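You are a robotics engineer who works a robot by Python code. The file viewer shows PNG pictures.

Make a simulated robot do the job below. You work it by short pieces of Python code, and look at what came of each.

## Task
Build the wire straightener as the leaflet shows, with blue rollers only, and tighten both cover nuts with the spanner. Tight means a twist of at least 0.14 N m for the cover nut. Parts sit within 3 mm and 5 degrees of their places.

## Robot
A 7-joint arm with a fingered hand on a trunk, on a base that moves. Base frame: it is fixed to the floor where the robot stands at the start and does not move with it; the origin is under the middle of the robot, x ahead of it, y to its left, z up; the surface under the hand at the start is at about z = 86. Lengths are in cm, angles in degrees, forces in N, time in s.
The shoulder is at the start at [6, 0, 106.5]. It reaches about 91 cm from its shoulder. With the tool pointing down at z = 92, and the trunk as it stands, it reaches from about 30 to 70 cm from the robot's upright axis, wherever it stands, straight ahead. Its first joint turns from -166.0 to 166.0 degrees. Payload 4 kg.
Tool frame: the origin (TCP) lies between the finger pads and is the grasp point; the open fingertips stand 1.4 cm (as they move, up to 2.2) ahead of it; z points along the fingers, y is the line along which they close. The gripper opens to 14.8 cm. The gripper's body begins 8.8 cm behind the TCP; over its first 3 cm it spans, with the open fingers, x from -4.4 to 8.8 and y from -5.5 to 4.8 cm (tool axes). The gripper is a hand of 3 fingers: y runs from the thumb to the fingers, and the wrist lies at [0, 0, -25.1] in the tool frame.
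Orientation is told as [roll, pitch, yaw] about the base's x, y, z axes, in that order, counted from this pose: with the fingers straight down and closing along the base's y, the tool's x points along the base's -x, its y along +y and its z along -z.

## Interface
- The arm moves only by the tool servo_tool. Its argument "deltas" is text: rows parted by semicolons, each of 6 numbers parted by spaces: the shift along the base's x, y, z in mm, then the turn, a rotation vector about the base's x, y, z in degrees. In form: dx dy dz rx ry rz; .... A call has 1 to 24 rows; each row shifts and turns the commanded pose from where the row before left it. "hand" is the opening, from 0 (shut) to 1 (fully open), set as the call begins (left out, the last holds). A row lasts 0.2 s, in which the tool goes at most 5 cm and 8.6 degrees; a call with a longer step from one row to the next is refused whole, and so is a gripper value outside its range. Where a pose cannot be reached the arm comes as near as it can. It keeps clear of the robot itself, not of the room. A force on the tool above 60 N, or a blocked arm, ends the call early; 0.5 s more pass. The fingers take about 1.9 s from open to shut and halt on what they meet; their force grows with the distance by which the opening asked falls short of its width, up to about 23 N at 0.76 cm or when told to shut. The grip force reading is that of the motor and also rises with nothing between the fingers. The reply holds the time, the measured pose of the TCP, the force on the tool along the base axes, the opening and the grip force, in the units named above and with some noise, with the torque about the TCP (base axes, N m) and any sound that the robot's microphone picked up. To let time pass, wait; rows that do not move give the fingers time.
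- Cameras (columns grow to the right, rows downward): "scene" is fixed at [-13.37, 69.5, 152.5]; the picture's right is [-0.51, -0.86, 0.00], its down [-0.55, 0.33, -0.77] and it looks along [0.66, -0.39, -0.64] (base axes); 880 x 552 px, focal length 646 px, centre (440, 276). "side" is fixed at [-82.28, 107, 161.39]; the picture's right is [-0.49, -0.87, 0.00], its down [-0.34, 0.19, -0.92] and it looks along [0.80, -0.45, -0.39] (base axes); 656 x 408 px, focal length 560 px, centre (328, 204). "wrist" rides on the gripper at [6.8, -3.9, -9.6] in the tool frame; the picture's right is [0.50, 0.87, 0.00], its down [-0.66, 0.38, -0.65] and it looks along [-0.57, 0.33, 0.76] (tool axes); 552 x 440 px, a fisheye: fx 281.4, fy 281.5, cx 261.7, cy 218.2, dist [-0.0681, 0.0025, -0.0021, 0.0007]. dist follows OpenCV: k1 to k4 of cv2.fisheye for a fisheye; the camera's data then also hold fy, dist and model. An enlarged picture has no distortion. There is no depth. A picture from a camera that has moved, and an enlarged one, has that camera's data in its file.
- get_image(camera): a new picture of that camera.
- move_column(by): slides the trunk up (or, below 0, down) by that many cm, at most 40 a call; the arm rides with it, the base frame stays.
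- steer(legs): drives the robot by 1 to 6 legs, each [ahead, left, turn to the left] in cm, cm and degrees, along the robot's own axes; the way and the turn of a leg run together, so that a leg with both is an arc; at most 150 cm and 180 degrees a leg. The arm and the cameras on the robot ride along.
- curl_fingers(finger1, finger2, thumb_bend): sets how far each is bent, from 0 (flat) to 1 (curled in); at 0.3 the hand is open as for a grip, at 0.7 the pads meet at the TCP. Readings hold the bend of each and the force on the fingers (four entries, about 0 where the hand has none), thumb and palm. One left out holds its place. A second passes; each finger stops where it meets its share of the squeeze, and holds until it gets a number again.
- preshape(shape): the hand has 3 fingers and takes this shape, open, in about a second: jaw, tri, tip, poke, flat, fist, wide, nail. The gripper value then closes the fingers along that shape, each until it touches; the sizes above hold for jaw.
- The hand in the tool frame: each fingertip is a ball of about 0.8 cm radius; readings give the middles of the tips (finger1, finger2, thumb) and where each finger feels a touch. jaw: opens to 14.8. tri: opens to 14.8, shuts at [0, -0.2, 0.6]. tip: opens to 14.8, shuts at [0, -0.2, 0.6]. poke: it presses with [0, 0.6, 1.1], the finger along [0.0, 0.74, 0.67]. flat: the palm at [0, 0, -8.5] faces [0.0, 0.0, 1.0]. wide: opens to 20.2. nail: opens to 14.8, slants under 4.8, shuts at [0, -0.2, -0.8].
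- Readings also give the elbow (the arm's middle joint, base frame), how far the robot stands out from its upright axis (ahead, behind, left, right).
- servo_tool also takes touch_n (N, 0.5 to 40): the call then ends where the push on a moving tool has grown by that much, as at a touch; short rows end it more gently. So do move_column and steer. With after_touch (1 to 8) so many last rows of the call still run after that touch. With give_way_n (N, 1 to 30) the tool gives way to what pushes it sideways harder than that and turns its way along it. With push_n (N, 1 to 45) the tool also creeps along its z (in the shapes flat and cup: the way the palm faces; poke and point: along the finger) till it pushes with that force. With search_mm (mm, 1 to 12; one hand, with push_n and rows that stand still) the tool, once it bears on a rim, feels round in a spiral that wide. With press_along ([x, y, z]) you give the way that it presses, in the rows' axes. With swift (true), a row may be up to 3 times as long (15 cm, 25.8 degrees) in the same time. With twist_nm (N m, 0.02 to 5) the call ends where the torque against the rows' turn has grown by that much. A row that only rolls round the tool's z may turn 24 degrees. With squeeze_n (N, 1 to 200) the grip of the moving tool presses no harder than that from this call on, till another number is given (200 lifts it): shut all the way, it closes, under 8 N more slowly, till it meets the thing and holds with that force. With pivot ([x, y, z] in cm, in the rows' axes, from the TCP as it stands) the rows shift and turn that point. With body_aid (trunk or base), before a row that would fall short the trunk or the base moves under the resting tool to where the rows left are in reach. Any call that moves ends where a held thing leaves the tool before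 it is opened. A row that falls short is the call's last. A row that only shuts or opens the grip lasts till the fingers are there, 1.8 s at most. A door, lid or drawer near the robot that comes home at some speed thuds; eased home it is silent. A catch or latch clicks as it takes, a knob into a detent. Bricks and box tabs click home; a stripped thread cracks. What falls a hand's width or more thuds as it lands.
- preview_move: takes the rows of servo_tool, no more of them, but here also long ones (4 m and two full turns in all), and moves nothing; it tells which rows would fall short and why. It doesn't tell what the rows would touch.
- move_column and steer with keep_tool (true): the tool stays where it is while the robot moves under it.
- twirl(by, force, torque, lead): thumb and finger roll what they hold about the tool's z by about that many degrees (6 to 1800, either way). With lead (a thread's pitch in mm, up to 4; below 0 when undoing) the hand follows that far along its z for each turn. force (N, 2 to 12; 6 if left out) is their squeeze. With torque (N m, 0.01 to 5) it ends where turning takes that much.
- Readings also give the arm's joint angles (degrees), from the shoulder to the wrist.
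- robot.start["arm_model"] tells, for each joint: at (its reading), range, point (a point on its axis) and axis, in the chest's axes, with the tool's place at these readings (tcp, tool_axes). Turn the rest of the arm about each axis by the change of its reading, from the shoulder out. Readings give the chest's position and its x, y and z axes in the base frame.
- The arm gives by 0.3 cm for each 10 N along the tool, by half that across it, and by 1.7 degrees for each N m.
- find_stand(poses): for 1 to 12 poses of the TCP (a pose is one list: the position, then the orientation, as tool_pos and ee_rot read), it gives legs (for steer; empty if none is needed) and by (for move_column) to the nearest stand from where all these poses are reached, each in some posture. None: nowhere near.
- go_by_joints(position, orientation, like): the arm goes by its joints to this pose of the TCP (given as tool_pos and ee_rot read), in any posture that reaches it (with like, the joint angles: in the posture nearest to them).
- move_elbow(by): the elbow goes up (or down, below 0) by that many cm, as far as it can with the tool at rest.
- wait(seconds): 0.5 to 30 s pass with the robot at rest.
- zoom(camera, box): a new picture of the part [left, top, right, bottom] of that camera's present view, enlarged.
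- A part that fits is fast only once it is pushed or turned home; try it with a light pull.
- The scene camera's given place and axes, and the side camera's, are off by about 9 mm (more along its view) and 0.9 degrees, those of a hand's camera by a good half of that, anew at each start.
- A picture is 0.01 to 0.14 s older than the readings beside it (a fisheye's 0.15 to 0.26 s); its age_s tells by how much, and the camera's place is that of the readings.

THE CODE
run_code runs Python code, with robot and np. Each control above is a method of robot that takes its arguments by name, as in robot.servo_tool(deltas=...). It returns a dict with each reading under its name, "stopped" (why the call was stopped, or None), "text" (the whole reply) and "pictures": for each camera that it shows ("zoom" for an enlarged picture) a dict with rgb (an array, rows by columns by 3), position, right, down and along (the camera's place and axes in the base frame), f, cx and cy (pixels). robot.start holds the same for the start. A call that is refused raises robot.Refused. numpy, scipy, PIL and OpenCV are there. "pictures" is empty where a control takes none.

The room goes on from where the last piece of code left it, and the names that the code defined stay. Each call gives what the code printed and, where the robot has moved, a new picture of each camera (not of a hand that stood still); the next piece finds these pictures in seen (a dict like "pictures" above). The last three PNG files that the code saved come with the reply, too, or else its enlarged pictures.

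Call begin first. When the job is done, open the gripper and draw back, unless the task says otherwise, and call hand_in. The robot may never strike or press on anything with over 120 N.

Request:
begin()

```text
The code runs in /workdir/runs/start0.
t: 0.0
tool_pos: [40.78, 8.5, 111.15]
ee_rot: [0.0, 0.0, 0.0]
force: [-0.2, -0.6, 0.5]
ft_torque: [0.0, -0.05, 0.04]
finger_gap: 14.79
gripper_force: 0.1
shape: jaw
bend: [0.3, 0.3, 0.3]
finger forces: [0.1, 0.1, 0.0, 0.0, 0.1, 0.1]
fingertips: [[7.09, 4.06, 0.68], [-7.06, 4.11, 0.63], [-0.06, -8.2, 0.64]]
joint angles: [-28.0, -0.1, -14.2, 103.3, 0.0, 76.8, -76.3]
elbow: [9.4, 0.8, 139.84]
trunk travel left (down, up): [-50.0, 9.0]
robot x, y, heading: [-0.3, -0.17, 0.0]
stands out: [49.2, 28.5, 33.9, 26.1]
chest position: [-0.06, 0.01, 106.53]
chest axes: [[1.0, 0.0, 0.0], [0.0, 1.0, -0.0001], [0.0, 0.0001, 1.0]]
at 0 s; pictures: scene, wrist, side
```

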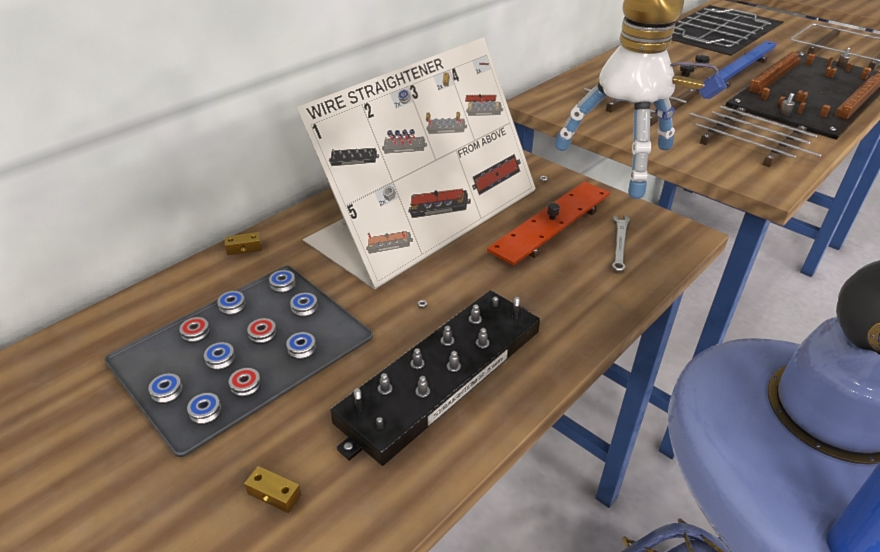

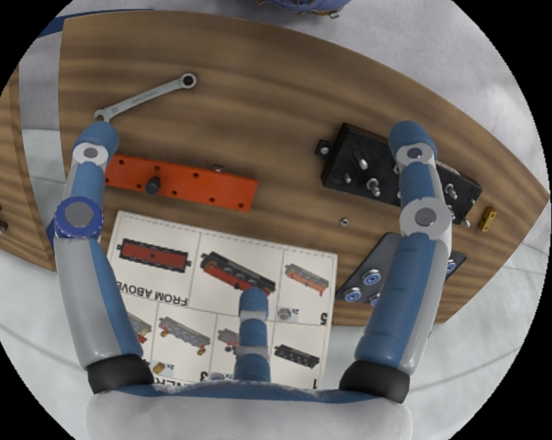

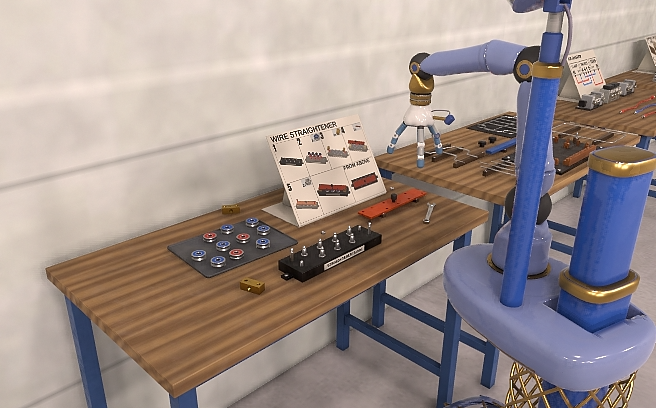

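```python
from PIL import Image
print(robot.start.keys())
print(robot.start['arm_model'])
for k,p in robot.start['pictures'].items():
    print(k,{a:b for a,b in p.items() if a!='rgb'})
def z(cam,box,name):
    r=robot.zoom(camera=cam,box=box)
    p=r['pictures']['zoom']
    Image.fromarray(p['rgb']).save(name)
    print({a:b for a,b in p.items() if a!='rgb'},p['rgb'].shape)
    return p
z('scene',[290,30,550,290],'a.png')
z('scene',[310,80,430,180],'b.png')
z('scene',[410,50,530,150],'c.png')
```

```text
dict_keys(['stopped', 'text', 't', 'tool_pos', 'ee_rot', 'force', 'ft_torque', 'finger_gap', 'gripper_force', 'shape', 'bend', 'finger forces', 'fingertips', 'joint angles', 'elbow', 'trunk travel left (down, up)', 'robot x, y, heading', 'stands out', 'chest position', 'chest axes', 'pictures', 'arm_model'])
{'at': [-27.97, -0.08, -14.24, 103.31, -0.02, 76.76, -76.26], 'range': [[-164.0, 164.0], [-84.0, 118.0], [-147.0, 147.0], [2.0, 147.0], [-164.0, 164.0], [-115.0, 115.0], [-172.0, 172.0]], 'point': [[6.0, -0.01, -16.17], [6.0, -0.01, 0.02], [5.99, -0.02, 10.12], [9.5, 0.83, 33.68], [20.1, 3.42, 34.87], [40.9, 8.51, 29.83], [40.9, 8.51, 22.83]], 'axis': [[0.0, 0.0001, -1.0], [-0.4691, 0.8832, 0.0001], [-0.0012, -0.0007, 1.0], [-0.2375, 0.9714, 0.0004], [0.9456, 0.2313, -0.229], [-0.2376, 0.9714, 0.0], [0.0, 0.0, -1.0]], 'slides': [False, False, False, False, False, False, False], 'tcp': [40.9, 8.51, 4.77], 'tool_axes': [[-1.0, 0.0, 0.0], [0.0, 1.0, 0.0], [0.0, 0.0, -1.0]]}
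scene {'position': array([-13.37,  69.5 , 152.5 ]), 'right': array([-0.5112, -0.8595,  0.    ]), 'down': array([-0.5487,  0.3263, -0.7697]), 'along': array([ 0.6616, -0.3935, -0.6384]), 'f': 645.9, 'cx': 440.0, 'cy': 276.0, 'age_s': 0.04}
wrist {'position': array([ 34.17,   4.71, 120.87]), 'right': array([-5.001e-01,  8.659e-01,  3.000e-04]), 'down': array([0.6548, 0.3779, 0.6546]), 'along': array([ 0.5667,  0.3275, -0.756 ]), 'f': 281.4, 'cx': 261.7, 'cy': 218.2, 'fy': 281.5, 'dist': array([-0.0681,  0.0025, -0.0021,  0.0007]), 'model': 'fisheye', 'age_s': 0.188}
side {'position': array([-82.28, 107.  , 161.39]), 'right': array([-0.4915, -0.8709,  0.    ]), 'down': array([-0.3437,  0.194 , -0.9188]), 'along': array([ 0.8001, -0.4516, -0.3947]), 'f': 560.5, 'cx': 328.0, 'cy': 204.0, 'age_s': 0.069}
{'position': array([-13.37,  69.5 , 152.5 ]), 'right': array([-0.5112, -0.8595,  0.    ]), 'down': array([-0.5487,  0.3263, -0.7697]), 'along': array([ 0.6616, -0.3935, -0.6384]), 'f': 1371.2, 'cx': 482.5, 'cy': 522.3, 'age_s': 0.04} (552, 880, 3)
{'position': array([-13.37,  69.5 , 152.5 ]), 'right': array([-0.5112, -0.8595,  0.    ]), 'down': array([-0.5487,  0.3263, -0.7697]), 'along': array([ 0.6616, -0.3935, -0.6384]), 'f': 3565.1, 'cx': 826.4, 'cy': 1081.9, 'age_s': 0.04} (552, 880, 3)
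{'position': array([-13.37,  69.5 , 152.5 ]), 'right': array([-0.5112, -0.8595,  0.    ]), 'down': array([-0.5487,  0.3263, -0.7697]), 'along': array([ 0.6616, -0.3935, -0.6384]), 'f': 3565.1, 'cx': 274.4, 'cy': 1247.5, 'age_s': 0.04} (552, 880, 3)
at 0 s; pictures: a.png, b.png, c.png
```

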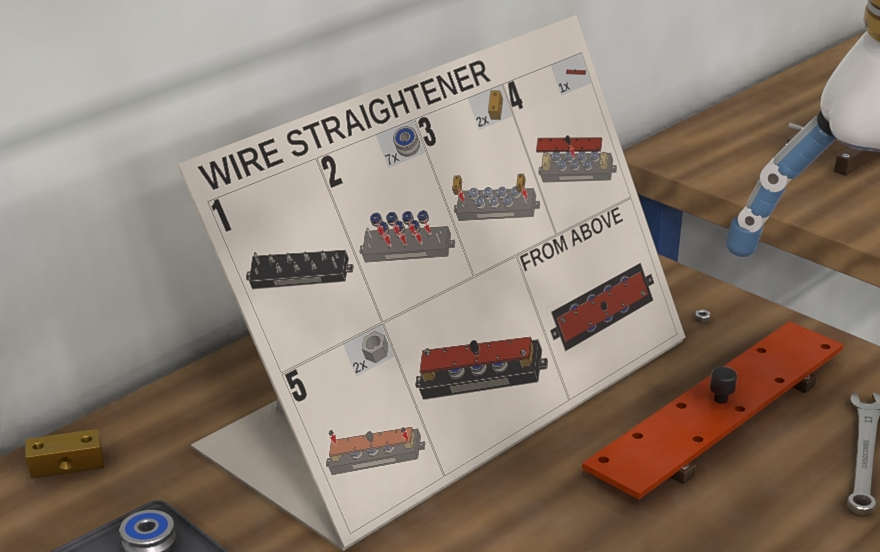

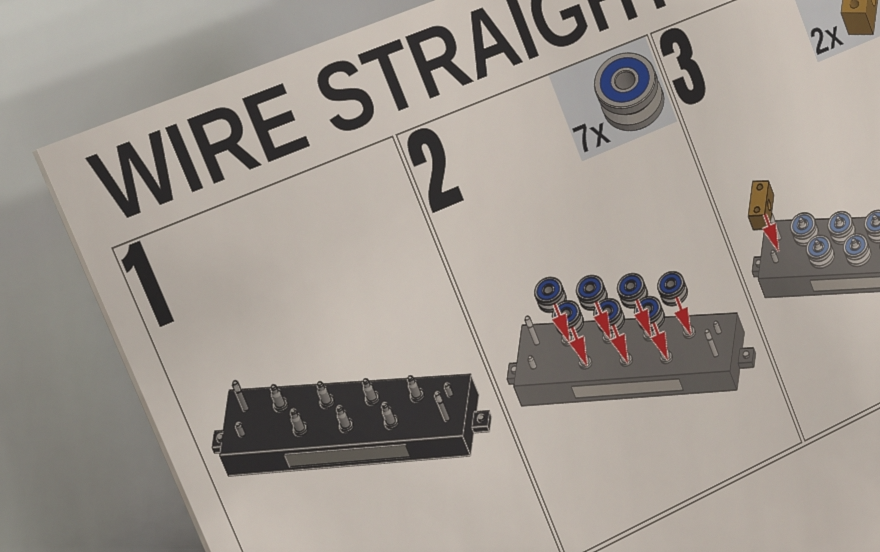

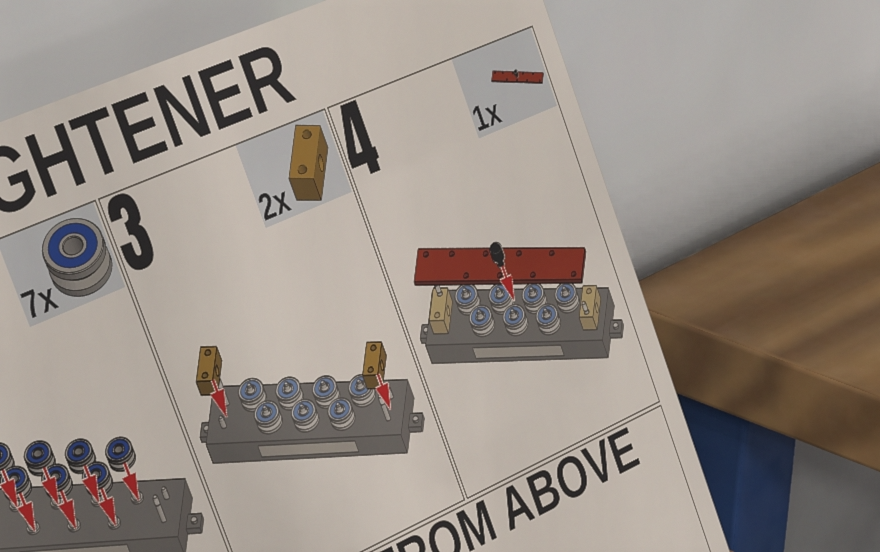

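```python
z('scene',[350,170,480,270],'a.png')
z('scene',[440,130,540,230],'b.png')
z('scene',[415,90,515,150],'c.png')
```

```text
{'position': array([-13.37,  69.5 , 152.5 ]), 'right': array([-0.5112, -0.8595,  0.    ]), 'down': array([-0.5487,  0.3263, -0.7697]), 'along': array([ 0.6616, -0.3935, -0.6384]), 'f': 3565.1, 'cx': 578.0, 'cy': 585.1, 'age_s': 0.04} (552, 880, 3)
{'position': array([-13.37,  69.5 , 152.5 ]), 'right': array([-0.5112, -0.8595,  0.    ]), 'down': array([-0.5487,  0.3263, -0.7697]), 'along': array([ 0.6616, -0.3935, -0.6384]), 'f': 3565.1, 'cx': 164.0, 'cy': 805.9, 'age_s': 0.04} (552, 880, 3)
{'position': array([-13.37,  69.5 , 152.5 ]), 'right': array([-0.5112, -0.8595,  0.    ]), 'down': array([-0.5487,  0.3263, -0.7697]), 'along': array([ 0.6616, -0.3935, -0.6384]), 'f': 5683.5, 'cx': 220.0, 'cy': 1648.8, 'age_s': 0.04} (552, 880, 3)
at 0 s; pictures: a.png, b.png, c.png
```

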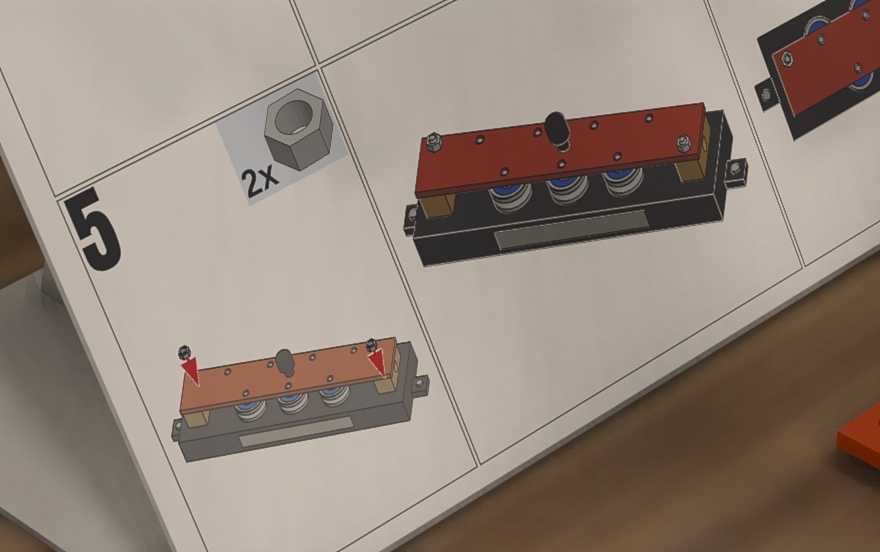

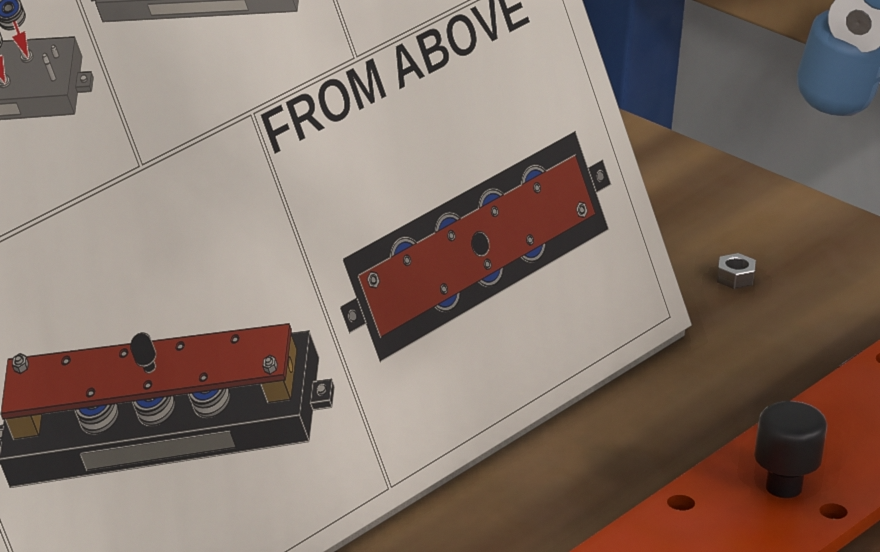

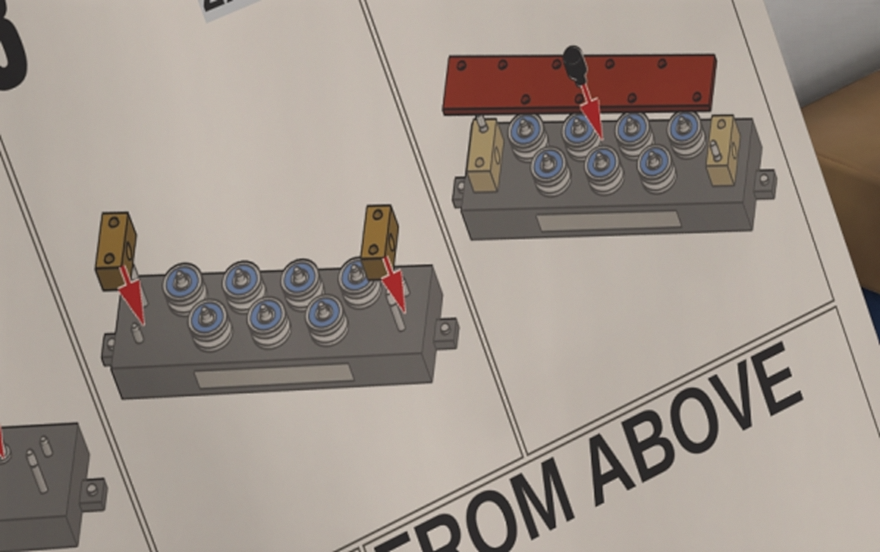

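```python
z('scene',[320,280,560,470],'a.png')
z('scene',[100,220,380,460],'b.png')
z('scene',[470,160,660,290],'c.png')
```

```text
{'position': array([-13.37,  69.5 , 152.5 ]), 'right': array([-0.5112, -0.8595,  0.    ]), 'down': array([-0.5487,  0.3263, -0.7697]), 'along': array([ 0.6616, -0.3935, -0.6384]), 'f': 1876.4, 'cx': 440.0, 'cy': -11.6, 'age_s': 0.04} (552, 880, 3)
{'position': array([-13.37,  69.5 , 152.5 ]), 'right': array([-0.5112, -0.8595,  0.    ]), 'down': array([-0.5487,  0.3263, -0.7697]), 'along': array([ 0.6616, -0.3935, -0.6384]), 'f': 1485.5, 'cx': 900.0, 'cy': 128.8, 'age_s': 0.04} (552, 880, 3)
{'position': array([-13.37,  69.5 , 152.5 ]), 'right': array([-0.5112, -0.8595,  0.    ]), 'down': array([-0.5487,  0.3263, -0.7697]), 'along': array([ 0.6616, -0.3935, -0.6384]), 'f': 2742.4, 'cx': -90.8, 'cy': 492.6, 'age_s': 0.04} (552, 880, 3)
at 0 s; pictures: a.png, b.png, c.png
```

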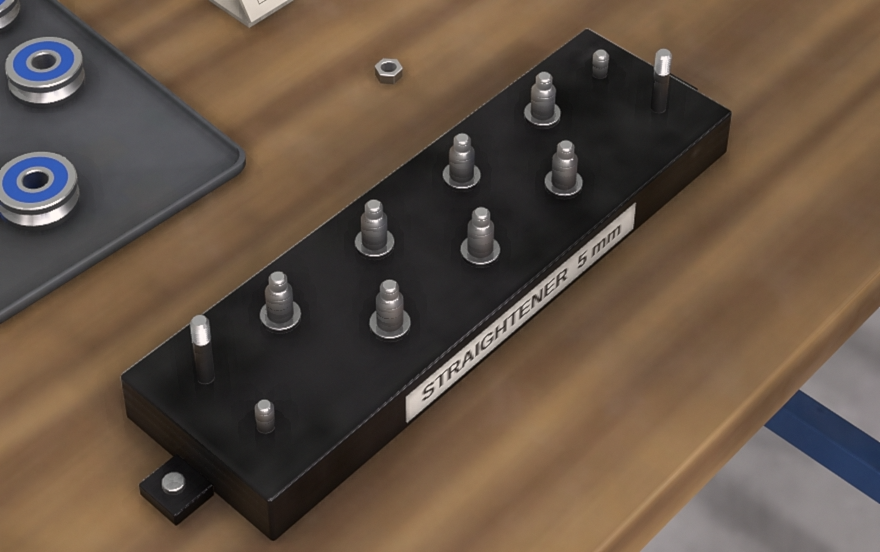

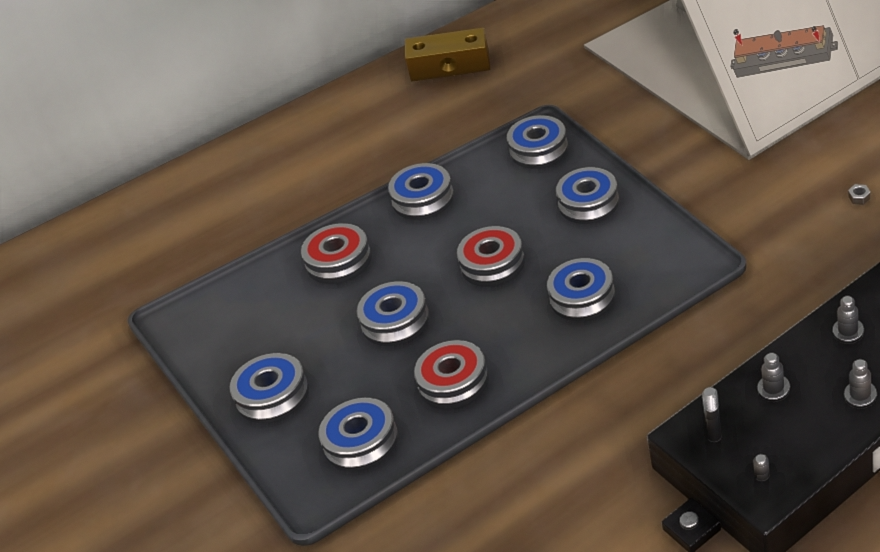

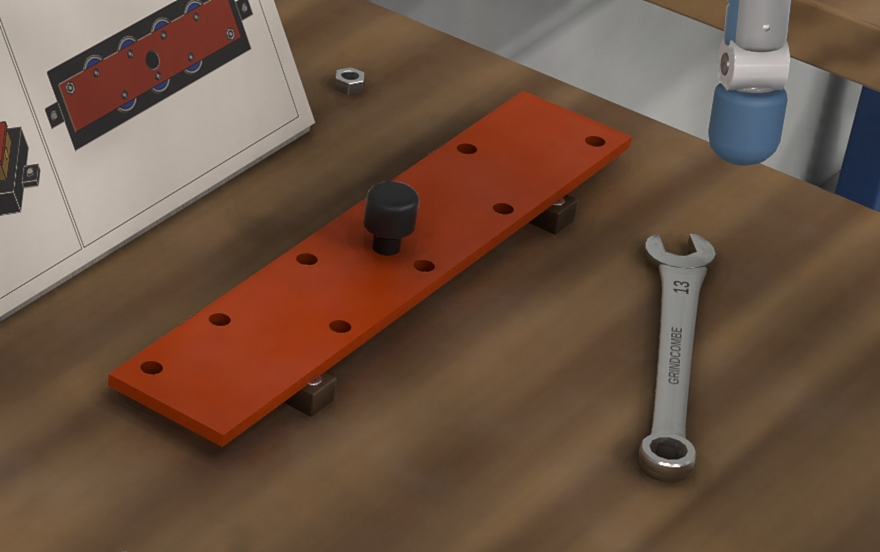

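```python
import cv2
from scipy.spatial.transform import Rotation as Rot
np.set_printoptions(precision=3,suppress=True,linewidth=150)
def ray(p,u,v):
    if p.get('model')=='fisheye':
        K=np.array([[p['f'],0,p['cx']],[0,p['fy'],p['cy']],[0,0,1.]])
        x=(u-p['cx'])/p['f']; y=(v-p['cy'])/p['fy']
        td=np.hypot(x,y); th=td; k=p['dist']
        for i in range(30):
            f=th*(1+k[0]*th**2+k[1]*th**4+k[2]*th**6+k[3]*th**8)-td
            th-=f/(1+3*k[0]*th**2+5*k[1]*th**4+7*k[2]*th**6+9*k[3]*th**8)
        s=np.sin(th)/max(td,1e-9)
        d=np.array([x*s,y*s,np.cos(th)])
    else:
        d=np.array([(u-p['cx'])/p['f'],(v-p['cy'])/p['f'],1.])
    d=d[0]*p['right']+d[1]*p['down']+d[2]*p['along']
    return d/np.linalg.norm(d)
def hit(p,u,v,zz):
    d=ray(p,u,v); t=(zz-p['position'][2])/d[2]
    return p['position']+t*d
def proj(p,X):
    d=np.asarray(X,float)-p['position']
    c=np.array([d@p['right'],d@p['down'],d@p['along']])
    if p.get('model')=='fisheye':
        r=np.hypot(c[0],c[1]); th=np.arctan2(r,c[2]); k=p['dist']
        td=th*(1+k[0]*th**2+k[1]*th**4+k[2]*th**6+k[3]*th**8)
        return np.array([p['cx']+p['f']*td*c[0]/max(r,1e-9),p['cy']+p['fy']*td*c[1]/max(r,1e-9)])
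    return np.array([p['cx']+p['f']*c[0]/c[2],p['cy']+p['f']*c[1]/c[2]])
S=robot.start['pictures']['scene']
for n,(u,v,zz) in dict(b1=(164,385,88),b2=(203,405,88),b3=(218,352,88),b4=(300,342,88),b5=(303,301,88),b6=(281,278,88),b7=(231,299,88),
   g1=(272,481,88.5),g2=(242,238,88.5),n1=(422,302,86.6),n2=(544,177,86.6),knob=(553,206,91),spr=(619,266,86.7),spo=(622,219,86.5),
   c1=(331,409,89),c2=(382,451,89),c3=(540,318,89),c4=(491,290,89),lf1=(375,289,86),lf2=(536,189,86),lf3=(303,241,86),tab=(728,236,86),tab2=(430,530,86)).items():
    print(n,hit(S,u,v,zz))
z('scene',[235,455,315,520],'a.png')
z('scene',[205,215,285,270],'b.png')
z('scene',[425,62,465,92],'c.png')
```

```text
b1 [52.738 71.921 88.   ]
b2 [46.852 68.445 88.   ]
b3 [55.003 64.219 88.   ]
b4 [51.066 53.861 88.   ]
b5 [58.91  50.333 88.   ]
b6 [65.721 51.29  88.   ]
b7 [64.854 59.448 88.   ]
g1 [31.613 64.687 88.5  ]
g2 [78.412 53.399 88.5  ]
n1 [50.992 34.412 86.6  ]
n2 [70.633 -4.185 86.6  ]
knob [56.624  5.313 91.   ]
spr [42.131  2.622 86.7  ]
spo [52.11  -7.376 86.5  ]
c1 [37.22  55.056 89.   ]
c2 [28.529 52.412 89.   ]
c3 [37.062 22.888 89.   ]
c4 [45.696 25.463 89.   ]
lf1 [58.023 38.946 86.   ]
lf2 [68.651 -0.79  86.   ]
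lf3 [75.762 43.992 86.   ]
tab [ 39.273 -20.214  86.   ]
tab2 [18.693 51.702 86.   ]
{'position': array([-13.37,  69.5 , 152.5 ]), 'right': array([-0.511, -0.86 ,  0.   ]), 'down': array([-0.549,  0.326, -0.77 ]), 'along': array([ 0.662, -0.394, -0.638]), 'f': 5484.8, 'cx': 1841.2, 'cy': -1520.1, 'age_s': 0.04} (552, 880, 3)
{'position': array([-13.37,  69.5 , 152.5 ]), 'right': array([-0.511, -0.86 ,  0.   ]), 'down': array([-0.549,  0.326, -0.77 ]), 'along': array([ 0.662, -0.394, -0.638]), 'f': 6482.0, 'cx': 2397.1, 'cy': 612.2, 'age_s': 0.04} (552, 880, 3)
{'position': array([-13.37,  69.5 , 152.5 ]), 'right': array([-0.511, -0.86 ,  0.   ]), 'down': array([-0.549,  0.326, -0.77 ]), 'along': array([ 0.662, -0.394, -0.638]), 'f': 10333.6, 'cx': 360.0, 'cy': 3460.0, 'age_s': 0.04} (552, 880, 3)
at 0 s; pictures: a.png, b.png, c.png
```

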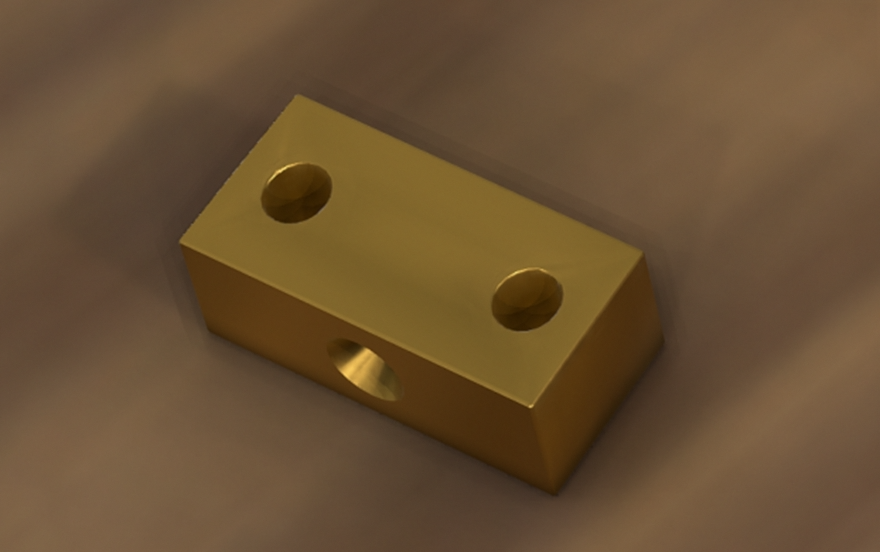

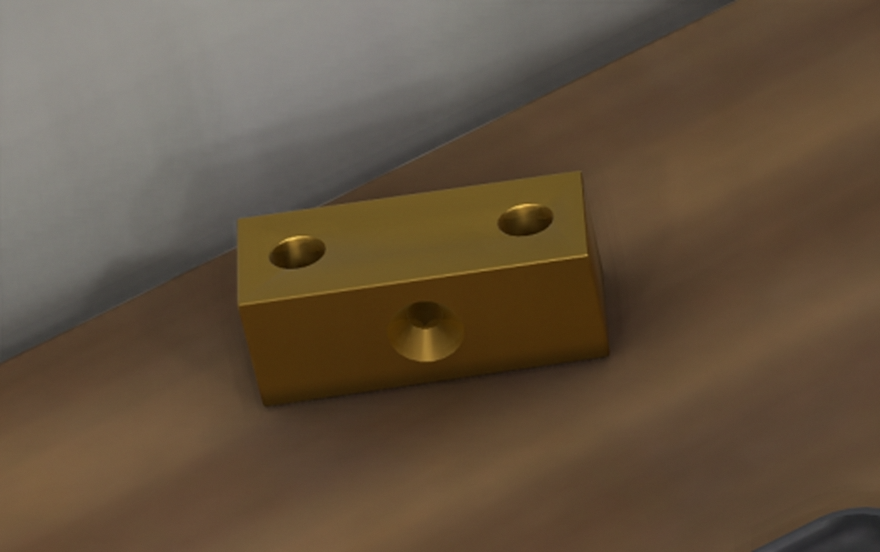

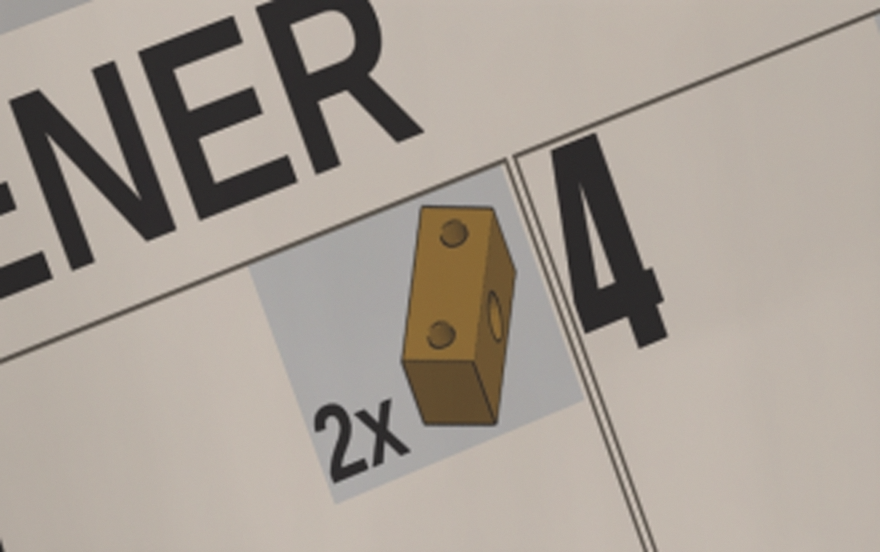

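```python
z('side',[380,0,656,408],'a.png')
z('side',[30,100,500,400],'b.png')
L=[]
for i in range(8):
    r=robot.wait(seconds=0.5)
    L.append(list(r['tool_pos'])+list(r['ee_rot'])+list(r['force'])+list(r['ft_torque'])+list(r['robot x, y, heading']))
print(np.array(L)); print(r['text'])
for ps in ([[78.4,53.4,88,0,0,0]],[[52.7,71.9,88,0,0,0],[65.7,51.3,88,0,0,0],[64.8,59.4,88,0,0,0],[33,50,92,0,0,0],[41,26,92,0,0,0]]):
    print(robot.find_stand(poses=ps)['text'])
```

```text
{'position': array([-82.28, 107.  , 161.39]), 'right': array([-0.491, -0.871,  0.   ]), 'down': array([-0.344,  0.194, -0.919]), 'along': array([ 0.8  , -0.452, -0.395]), 'f': 560.5, 'cx': 328.0, 'cy': 204.0, 'age_s': 0.069} (408, 656, 3)
{'position': array([-82.28, 107.  , 161.39]), 'right': array([-0.491, -0.871,  0.   ]), 'down': array([-0.344,  0.194, -0.919]), 'along': array([ 0.8  , -0.452, -0.395]), 'f': 762.3, 'cx': 413.7, 'cy': 141.4, 'age_s': 0.069} (408, 656, 3)
[[ 40.78   8.5  111.15   0.     0.     0.     0.3   -0.6    0.8   -0.05   0.     0.    -0.3   -0.17   0.  ]
 [ 40.78   8.5  111.15   0.     0.     0.     0.     0.8    0.4    0.01   0.    -0.04  -0.3   -0.17   0.  ]
 [ 40.78   8.5  111.15   0.     0.     0.     0.1   -0.3    0.3    0.01   0.03  -0.01  -0.3   -0.17   0.  ]
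 [ 40.78   8.5  111.15   0.     0.     0.     0.1    0.1   -0.6    0.01   0.01   0.02  -0.3   -0.17   0.  ]
 [ 40.78   8.5  111.15   0.     0.     0.    -0.4   -0.3   -0.6    0.     0.    -0.02  -0.3   -0.17   0.  ]
 [ 40.78   8.5  111.15   0.     0.     0.    -0.1    0.3   -0.3    0.02   0.02  -0.04  -0.3   -0.17   0.  ]
 [ 40.78   8.5  111.15   0.     0.     0.    -0.2   -0.2    0.2   -0.02   0.01   0.03  -0.3   -0.17   0.  ]
 [ 40.78   8.5  111.15   0.     0.     0.    -0.1    0.    -1.    -0.01  -0.04  -0.02  -0.3   -0.17   0.  ]]
t: 4.1
tool_pos: [40.78, 8.5, 111.15]
ee_rot: [0.0, 0.0, 0.0]
force: [-0.1, 0.0, -1.0]
mean force: [0.12, 0.07, 0.02]
ft_torque: [-0.01, -0.04, -0.02]
finger_gap: 14.79
gripper_force: 0.1
shape: jaw
bend: [0.3, 0.3, 0.3]
finger forces: [0.1, 0.1, 0.0, 0.1, 0.1, 0.0]
fingertips: [[7.09, 4.06, 0.68], [-7.06, 4.11, 0.63], [-0.06, -8.2, 0.64]]
joint angles: [-28.0, -0.1, -14.2, 103.3, 0.0, 76.8, -76.3]
elbow: [9.4, 0.8, 139.84]
trunk travel left (down, up): [-50.0, 9.0]
robot x, y, heading: [-0.3, -0.17, 0.0]
stands out: [49.2, 28.5, 33.9, 26.1]
chest position: [-0.06, 0.01, 106.53]
chest axes: [[1.0, 0.0, 0.0], [0.0, 1.0, -0.0001], [0.0, 0.0001, 1.0]]
legs: [[30.0, 30.0, 0.0], [0.0, 0.0, 30.0]]
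by: -20.0
legs: [[15.0, 45.0, 0.0]]
by: -20.0
at 4 s; pictures: scene, wrist, side, a.png, b.png
```

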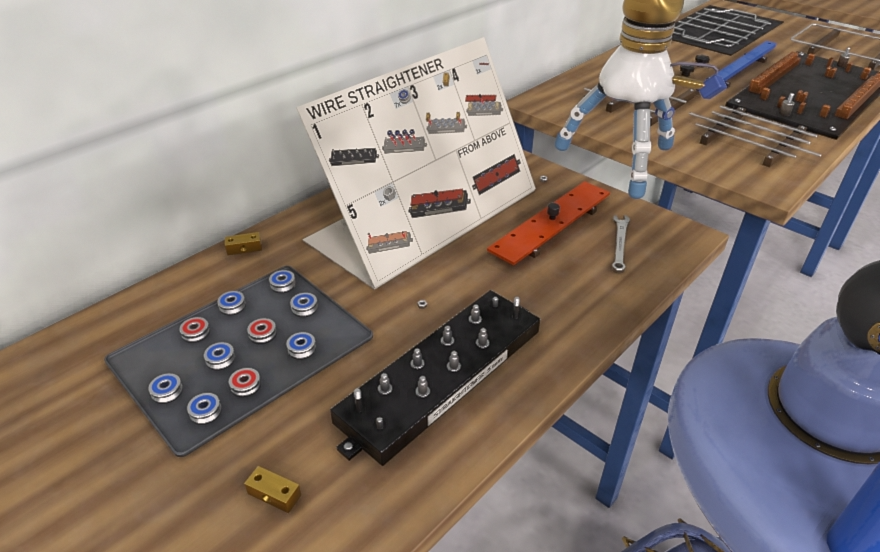

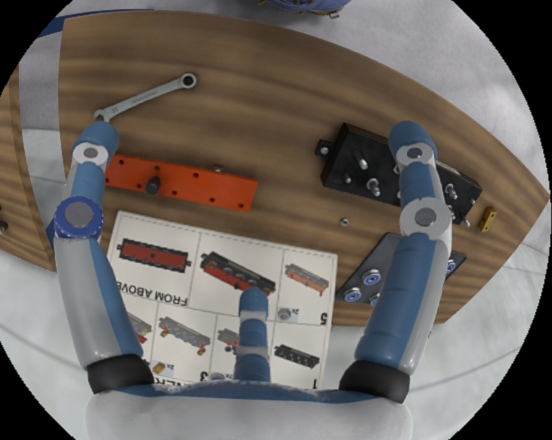

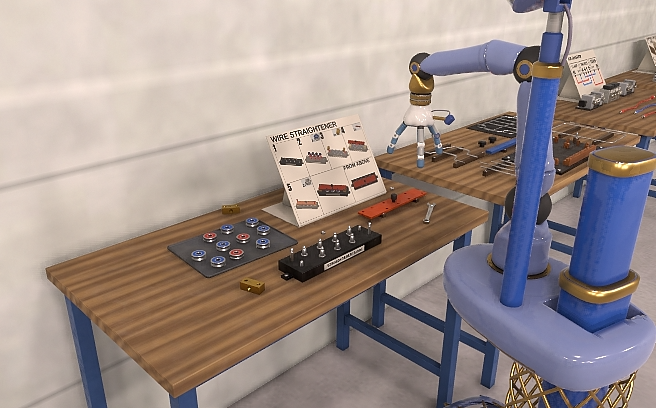

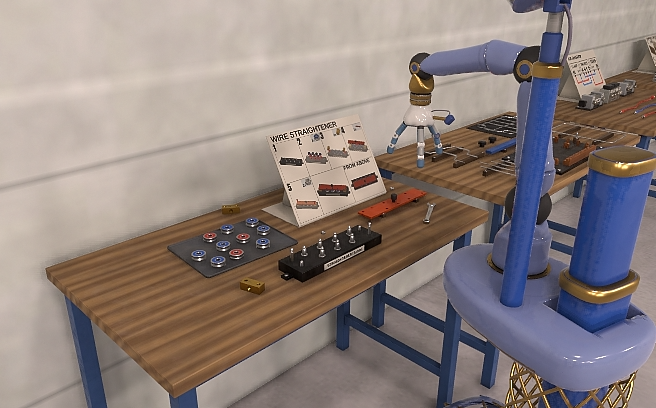

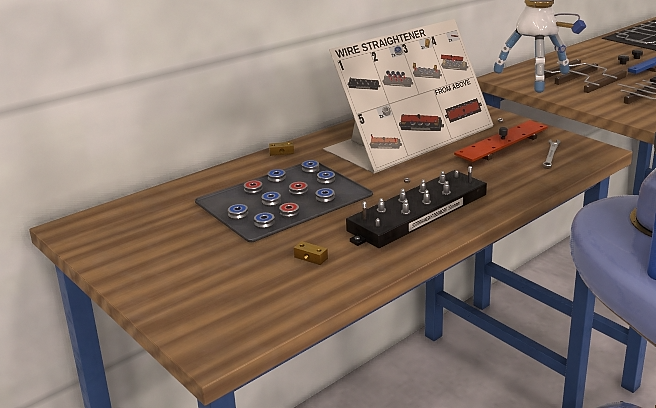

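```python
D=robot.start['pictures']['side']
for zz in (84,86,88,90):
    print('z',zz)
    print(' scene',[tuple(np.round(hit(S,u,v,zz)[:2],1)) for u,v in [(800,342),(750,338),(700,352),(675,390),(672,440),(700,500),(740,545)]])
    print(' side',[tuple(np.round(hit(D,u,v,zz)[:2],1)) for u,v in [(490,243),(460,252),(444,275),(460,305),(520,345),(580,368),(630,360),(654,330)]])
print([hit(D,u,v,86) for u,v in [(47,268),(172,385),(489,213),(300,181)]])
print([hit(S,u,v,86) for u,v in [(0,346),(300,200),(728,236),(412,550)]])
print([hit(D,u,v,0) for u,v in [(442,408),(379,326),(342,349)]], hit(S,607,503,0))
for d in (200,250,300,350,400,450):
    print(d,robot.preview_move(deltas=f"{d} -85 -230 0 0 0")['text'])
```

```text
z 84
 scene [(np.float64(17.3), np.float64(-10.7)), (np.float64(21.6), np.float64(-5.0)), (np.float64(23.4), np.float64(3.6)), (np.float64(20.1), np.float64(12.1)), (np.float64(14.5), np.float64(18.6)), (np.float64(6.7), np.float64(22.1)), (np.float64(0.6), np.float64(22.6))]
 side [(np.float64(24.7), np.float64(-9.4)), (np.float64(24.8), np.float64(2.4)), (np.float64(16.9), np.float64(15.0)), (np.float64(3.7), np.float64(21.1)), (np.float64(-14.9), np.float64(20.3)), (np.float64(-26.5), np.float64(15.3)), (np.float64(-30.0), np.float64(3.9)), (np.float64(-26.0), np.float64(-10.7))]
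z 86
 scene [(np.float64(16.4), np.float64(-8.3)), (np.float64(20.6), np.float64(-2.8)), (np.float64(22.3), np.float64(5.5)), (np.float64(19.2), np.float64(13.8)), (np.float64(13.6), np.float64(20.1)), (np.float64(6.1), np.float64(23.5)), (np.float64(0.2), np.float64(24.0))]
 side [(np.float64(22.0), np.float64(-6.4)), (np.float64(22.0), np.float64(5.1)), (np.float64(14.3), np.float64(17.4)), (np.float64(1.5), np.float64(23.3)), (np.float64(-16.6), np.float64(22.5)), (np.float64(-27.9), np.float64(17.7)), (np.float64(-31.3), np.float64(6.5)), (np.float64(-27.5), np.float64(-7.7))]
z 88
 scene [(np.float64(15.5), np.float64(-6.0)), (np.float64(19.6), np.float64(-0.7)), (np.float64(21.2), np.float64(7.5)), (np.float64(18.2), np.float64(15.5)), (np.float64(12.8), np.float64(21.6)), (np.float64(5.5), np.float64(24.9)), (np.float64(-0.2), np.float64(25.3))]
 side [(np.float64(19.2), np.float64(-3.4)), (np.float64(19.3), np.float64(7.8)), (np.float64(11.8), np.float64(19.8)), (np.float64(-0.7), np.float64(25.6)), (np.float64(-18.3), np.float64(24.8)), (np.float64(-29.3), np.float64(20.0)), (np.float64(-32.7), np.float64(9.2)), (np.float64(-28.9), np.float64(-4.6))]
z 90
 scene [(np.float64(14.6), np.float64(-3.6)), (np.float64(18.5), np.float64(1.5)), (np.float64(20.2), np.float64(9.4)), (np.float64(17.2), np.float64(17.1)), (np.float64(12.0), np.float64(23.1)), (np.float64(5.0), np.float64(26.3)), (np.float64(-0.6), np.float64(26.7))]
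 side [(np.float64(16.4), np.float64(-0.4)), (np.float64(16.5), np.float64(10.5)), (np.float64(9.2), np.float64(22.2)), (np.float64(-3.0), np.float64(27.8)), (np.float64(-20.1), np.float64(27.0)), (np.float64(-30.8), np.float64(22.4)), (np.float64(-34.0), np.float64(11.9)), (np.float64(-30.4), np.float64(-1.6))]
[array([ 69.713, 108.081,  86.   ]), array([ 7.776, 91.019, 86.   ]), array([ 38.027, -21.637,  86.   ]), array([94.847, 19.138, 86.   ])]
[array([74.187, 90.447, 86.   ]), array([88.227, 39.688, 86.   ]), array([ 39.273, -20.214,  86.   ]), array([17.712, 54.488, 86.   ])]
[array([ 45.007, -16.542,   0.   ]), array([102.416, -25.604,   0.   ]), array([96.086, -0.994,  0.   ])] [ 43.104 -14.568   0.   ]
200 every row is in reach
fingertips at the last pose, as now bent (base frame): [[53.8, 4.1, 87.6], [68.0, 4.1, 87.6], [60.9, -8.2, 87.6]]
250 every row is in reach
fingertips at the last pose, as now bent (base frame): [[58.8, 4.1, 87.6], [73.0, 4.1, 87.6], [65.9, -8.2, 87.6]]
300 every row is in reach
fingertips at the last pose, as now bent (base frame): [[63.8, 4.1, 87.6], [78.0, 4.1, 87.6], [70.9, -8.2, 87.6]]
350 would fall short: row 1 (row 1: the arm is stretched; short by 5.1 cm and 0.0 degrees; no clear posture reaches the last pose from here; it does with the base 10.0 cm ahead and 0.0 to the left; it does with the tool turned by [21.0, -21.0, 0.0] degrees about the base axes; with body_aid the robot looks for a place from which the rows are in reach)
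fingertips at the last pose, as now bent (base frame): [[68.8, 4.1, 87.6], [83.0, 4.1, 87.6], [75.9, -8.2, 87.6]]
400 would fall short: row 1 (row 1: the arm is stretched; short by 11.3 cm and 0.0 degrees; no clear posture reaches the last pose from here; it does with the base 20.0 cm ahead and 0.0 to the left; with body_aid the robot looks for a place from which the rows are in reach)
fingertips at the last pose, as now bent (base frame): [[73.8, 4.1, 87.6], [88.0, 4.1, 87.6], [80.9, -8.2, 87.6]]
450 would fall short: row 1 (row 1: the arm is stretched; short by 17.2 cm and 0.0 degrees; no clear posture reaches the last pose from here; it does with the base 20.0 cm ahead and 0.0 to the left; with body_aid the robot looks for a place from which the rows are in reach)
fingertips at the last pose, as now bent (base frame): [[78.8, 4.1, 87.6], [93.0, 4.1, 87.6], [85.9, -8.2, 87.6]]
at 4 s; pictures: scene, wrist, side
```

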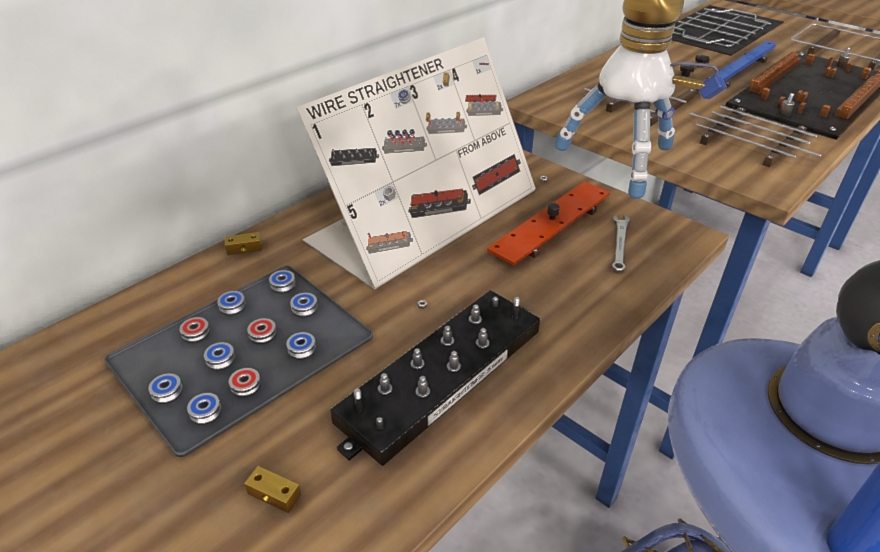

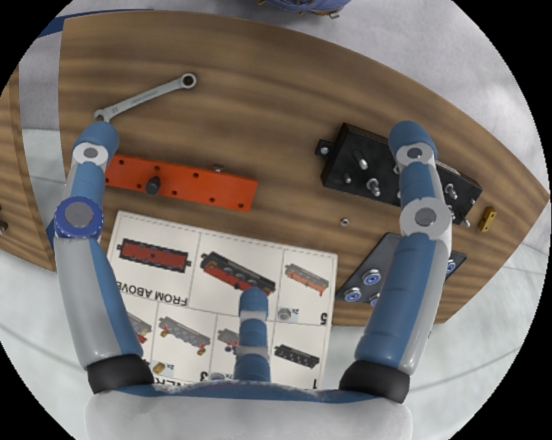

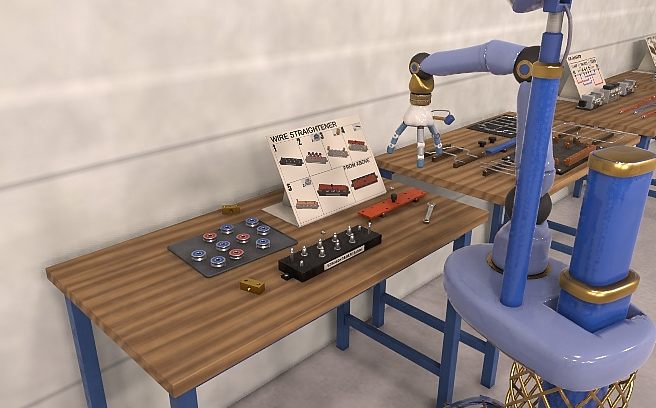

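```python
R0=np.diag([-1.,1,-1])
def Rof(rpy): return Rot.from_euler('xyz',rpy,degrees=True).as_matrix()@R0
def rpyof(R): return Rot.from_matrix(R@R0).as_euler('xyz',degrees=True)
last={'r':None}
def note(r,v=True):
    last['r']=r
    if v: print('t',r['t'],'pos',r['tool_pos'],'rot',r['ee_rot'],'F',r.get('mean force',r['force']),'T',r['ft_torque'],'gap',r['finger_gap'],'gf',r['gripper_force'],'STOP:'+str(r['stopped']) if r['stopped'] else '')
    return r
r=note(robot.steer(legs=[[0,0,15.5],[0,34,0]]))
print(r['text'])
```

```text
t 7.8 pos [28.31, 51.84, 111.28] rot [0.0, 0.0, 15.1] F [0.8, 0.3, -0.4] T [-0.02, 0.02, 0.01] gap 14.79 gf 0.0 
t: 7.8
tool_pos: [28.31, 51.84, 111.28]
ee_rot: [0.0, 0.0, 15.1]
force: [0.8, 0.3, -0.4]
ft_torque: [-0.02, 0.02, 0.01]
finger_gap: 14.79
gripper_force: 0.0
shape: jaw
bend: [0.3, 0.3, 0.3]
finger forces: [0.0, 0.0, 0.0, 0.0, 0.0, 0.1]
fingertips: [[7.09, 4.06, 0.68], [-7.06, 4.11, 0.63], [-0.06, -8.2, 0.64]]
joint angles: [-28.0, -0.1, -14.2, 103.3, 0.0, 76.8, -76.2]
elbow: [0.03, 36.31, 139.94]
trunk travel left (down, up): [-50.0, 9.0]
robot x, y, heading: [-9.15, 33.04, 15.2]
stands out: [49.2, 31.2, 33.9, 32.6]
chest position: [-8.92, 32.9, 106.49]
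chest axes: [[0.9656, 0.2599, 0.0], [-0.2599, 0.9656, -0.0002], [0.0, 0.0002, 1.0]]
at 8 s; pictures: scene, wrist, side
```

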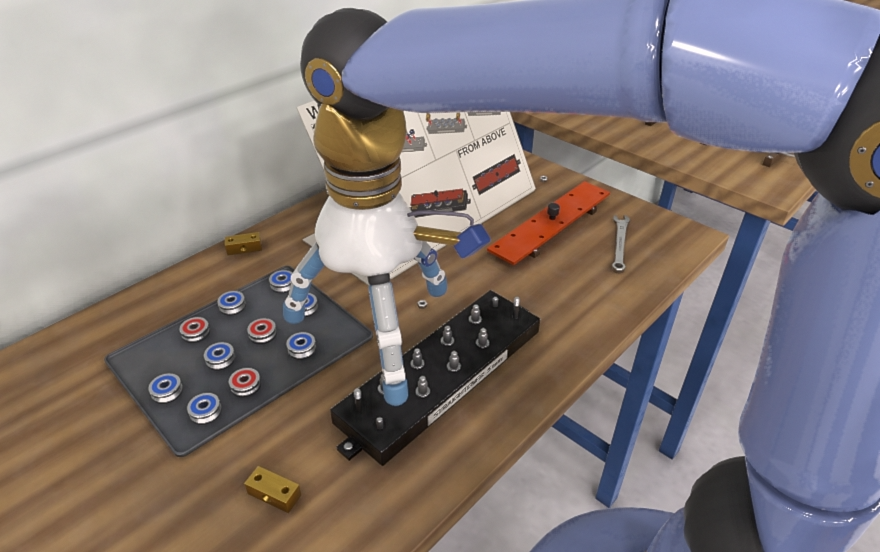

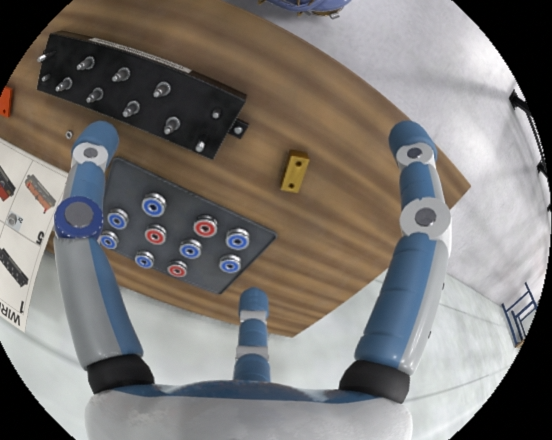

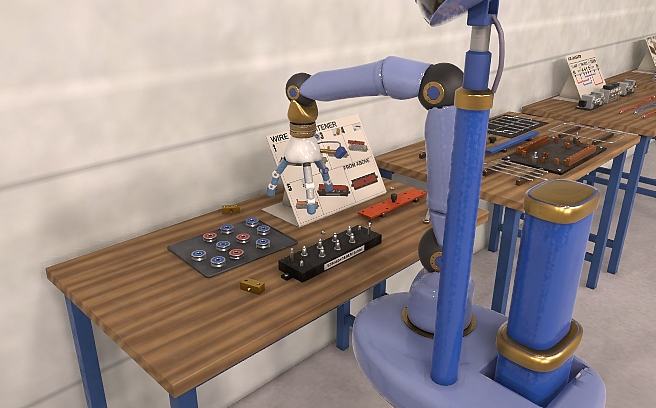

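```python
def cur():
    r=last['r']; return np.array(r['tool_pos'],float),Rof(r['ee_rot'])
def rows2s(rows): return '; '.join(' '.join('%.3f'%x for x in row) for row in rows)
def servo(rows,v=True,**k):
    return note(robot.servo_tool(deltas=rows2s(rows),**k),v)
def mkrows(dp,rv,step=3.0,astep=7.0):
    n=int(max(1,np.ceil(np.linalg.norm(dp)/step),np.ceil(np.linalg.norm(rv)/astep)))
    return [list(np.asarray(dp)*10/n)+list(np.asarray(rv)/n)]*n
def go(pos=None,rpy=None,step=3.0,astep=7.0,v=True,fine=0,R=None,**k):
    p,Rc=cur()
    pos=p if pos is None else np.array(pos,float)
    Rt=R if R is not None else (Rc if rpy is None else Rof(rpy))
    rv=Rot.from_matrix(Rt@Rc.T).as_rotvec(degrees=True)
    # keep the long way round for yaw if joint 7 needs it
    rows=mkrows(pos-p,rv,step,astep)
    for i in range(0,len(rows),24):
        r=servo(rows[i:i+24],v=False,**k)
        if r['stopped']: break
    for j in range(fine):
        if r['stopped']: break
        p,Rc=cur(); rv=Rot.from_matrix(Rt@Rc.T).as_rotvec(degrees=True)
        if np.linalg.norm(pos-p)<0.025 and np.linalg.norm(rv)<0.15: break
        r=servo(mkrows(pos-p,rv,step,astep)+[[0]*6],v=False,**k)
    note(r,v)
    if 'short' in r['text']: print([l for l in r['text'].split('\n') if 'short' in l])
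    return r
def img(cam='wrist',name=None):
    r=robot.get_image(camera=cam); p=r['pictures'][cam]
    if name: Image.fromarray(p['rgb']).save(name)
    return p
def zm(cam,box,name=None):
    r=robot.zoom(camera=cam,box=[float(b) for b in box]); p=r['pictures']['zoom']
    if name: Image.fromarray(p['rgb']).save(name)
    return p
H=15.5
U=np.array([np.cos(np.radians(H)),np.sin(np.radians(H)),0]); V=np.array([-U[1],U[0],0]); Z=np.array([0,0,1.])
def W(u,v,z): return u*U+v*V+z*Z
def uv(X): X=np.asarray(X); return np.array([X@U,X@V,X[2]])
go(W(40,34,115),[0,0,-90])
r=go(W(40,34,115),[0,0,-165]); print(r['text'])
```

```text
t 11.3 pos [29.42, 43.44, 114.83] rot [0.0, 0.4, -90.0] F [-0.4, -0.5, -0.3] T [0.03, -0.01, -0.02] gap 14.79 gf 0.0 
t 13.9 pos [29.4, 43.46, 115.16] rot [0.1, -0.2, -165.3] F [-0.4, 0.2, 0.2] T [0.0, 0.0, -0.03] gap 14.79 gf 0.1 
t: 13.9
tool_pos: [29.4, 43.46, 115.16]
ee_rot: [0.1, -0.2, -165.3]
force: [-0.4, 0.2, 0.2]
ft_torque: [0.0, 0.0, -0.03]
finger_gap: 14.79
gripper_force: 0.1
shape: jaw
bend: [0.3, 0.3, 0.3]
finger forces: [0.0, 0.0, 0.1, 0.0, 0.0, 0.0]
fingertips: [[7.09, 4.06, 0.68], [-7.06, 4.11, 0.63], [-0.06, -8.2, 0.64]]
joint angles: [-14.0, -4.0, -12.8, 100.6, -1.0, 83.5, 91.8]
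elbow: [-1.67, 34.37, 140.46]
joints allow a turn about the tool's z of: [80.0, -260.0]
trunk travel left (down, up): [-50.0, 9.0]
robot x, y, heading: [-9.14, 33.01, 15.2]
stands out: [49.3, 31.2, 33.9, 32.6]
chest position: [-8.91, 32.86, 106.49]
chest axes: [[0.9656, 0.2599, -0.0001], [-0.2599, 0.9656, -0.0001], [0.0001, 0.0001, 1.0]]
at 14 s; pictures: scene, wrist, side
```

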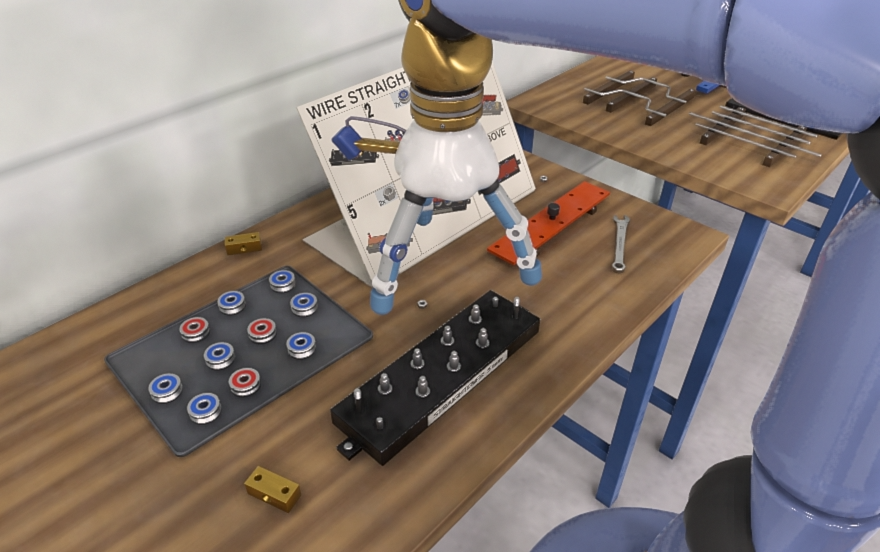

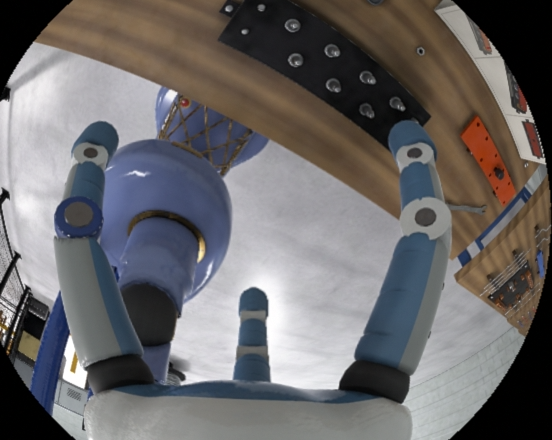

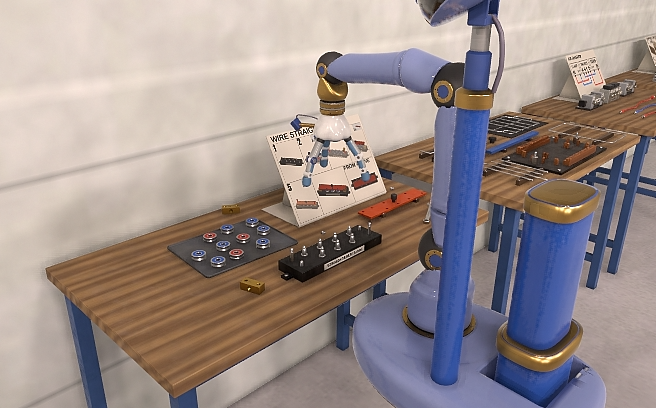

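```python
p=seen['wrist']
print(uv(p['position']))
for zz in (82,86,90):
    print(zz,[uv(hit(p,u,v,zz))[:2].round(1).tolist() for u,v in [(120,148),(145,139),(170,141),(200,157),(222,180),(232,215)]])
print('edge',[uv(hit(p,u,v,86))[:2].round(1).tolist() for u,v in [(60,47),(160,85),(268,137),(380,205)]])
print('base',[uv(hit(p,u,v,20))[:2].round(1).tolist() for u,v in [(160,90),(268,140)]])
zm('wrist',[90,60,290,260],'a.png')
```

```text
[ 46.849  37.774 124.61 ]
82 [[16.7, 51.0], [20.6, 46.6], [22.2, 42.1], [21.6, 36.0], [19.0, 30.5], [12.3, 25.3]]
86 [[19.5, 49.8], [23.0, 45.8], [24.5, 41.7], [23.9, 36.2], [21.6, 31.2], [15.6, 26.5]]
90 [[22.4, 48.5], [25.5, 45.0], [26.8, 41.3], [26.3, 36.3], [24.2, 31.9], [18.8, 27.6]]
edge [[33.7, 67.9], [32.6, 46.6], [32.0, 28.4], [31.2, 3.6]]
base [[6.1, 60.9], [5.4, 11.8]]
at 14 s; pictures: a.png
```

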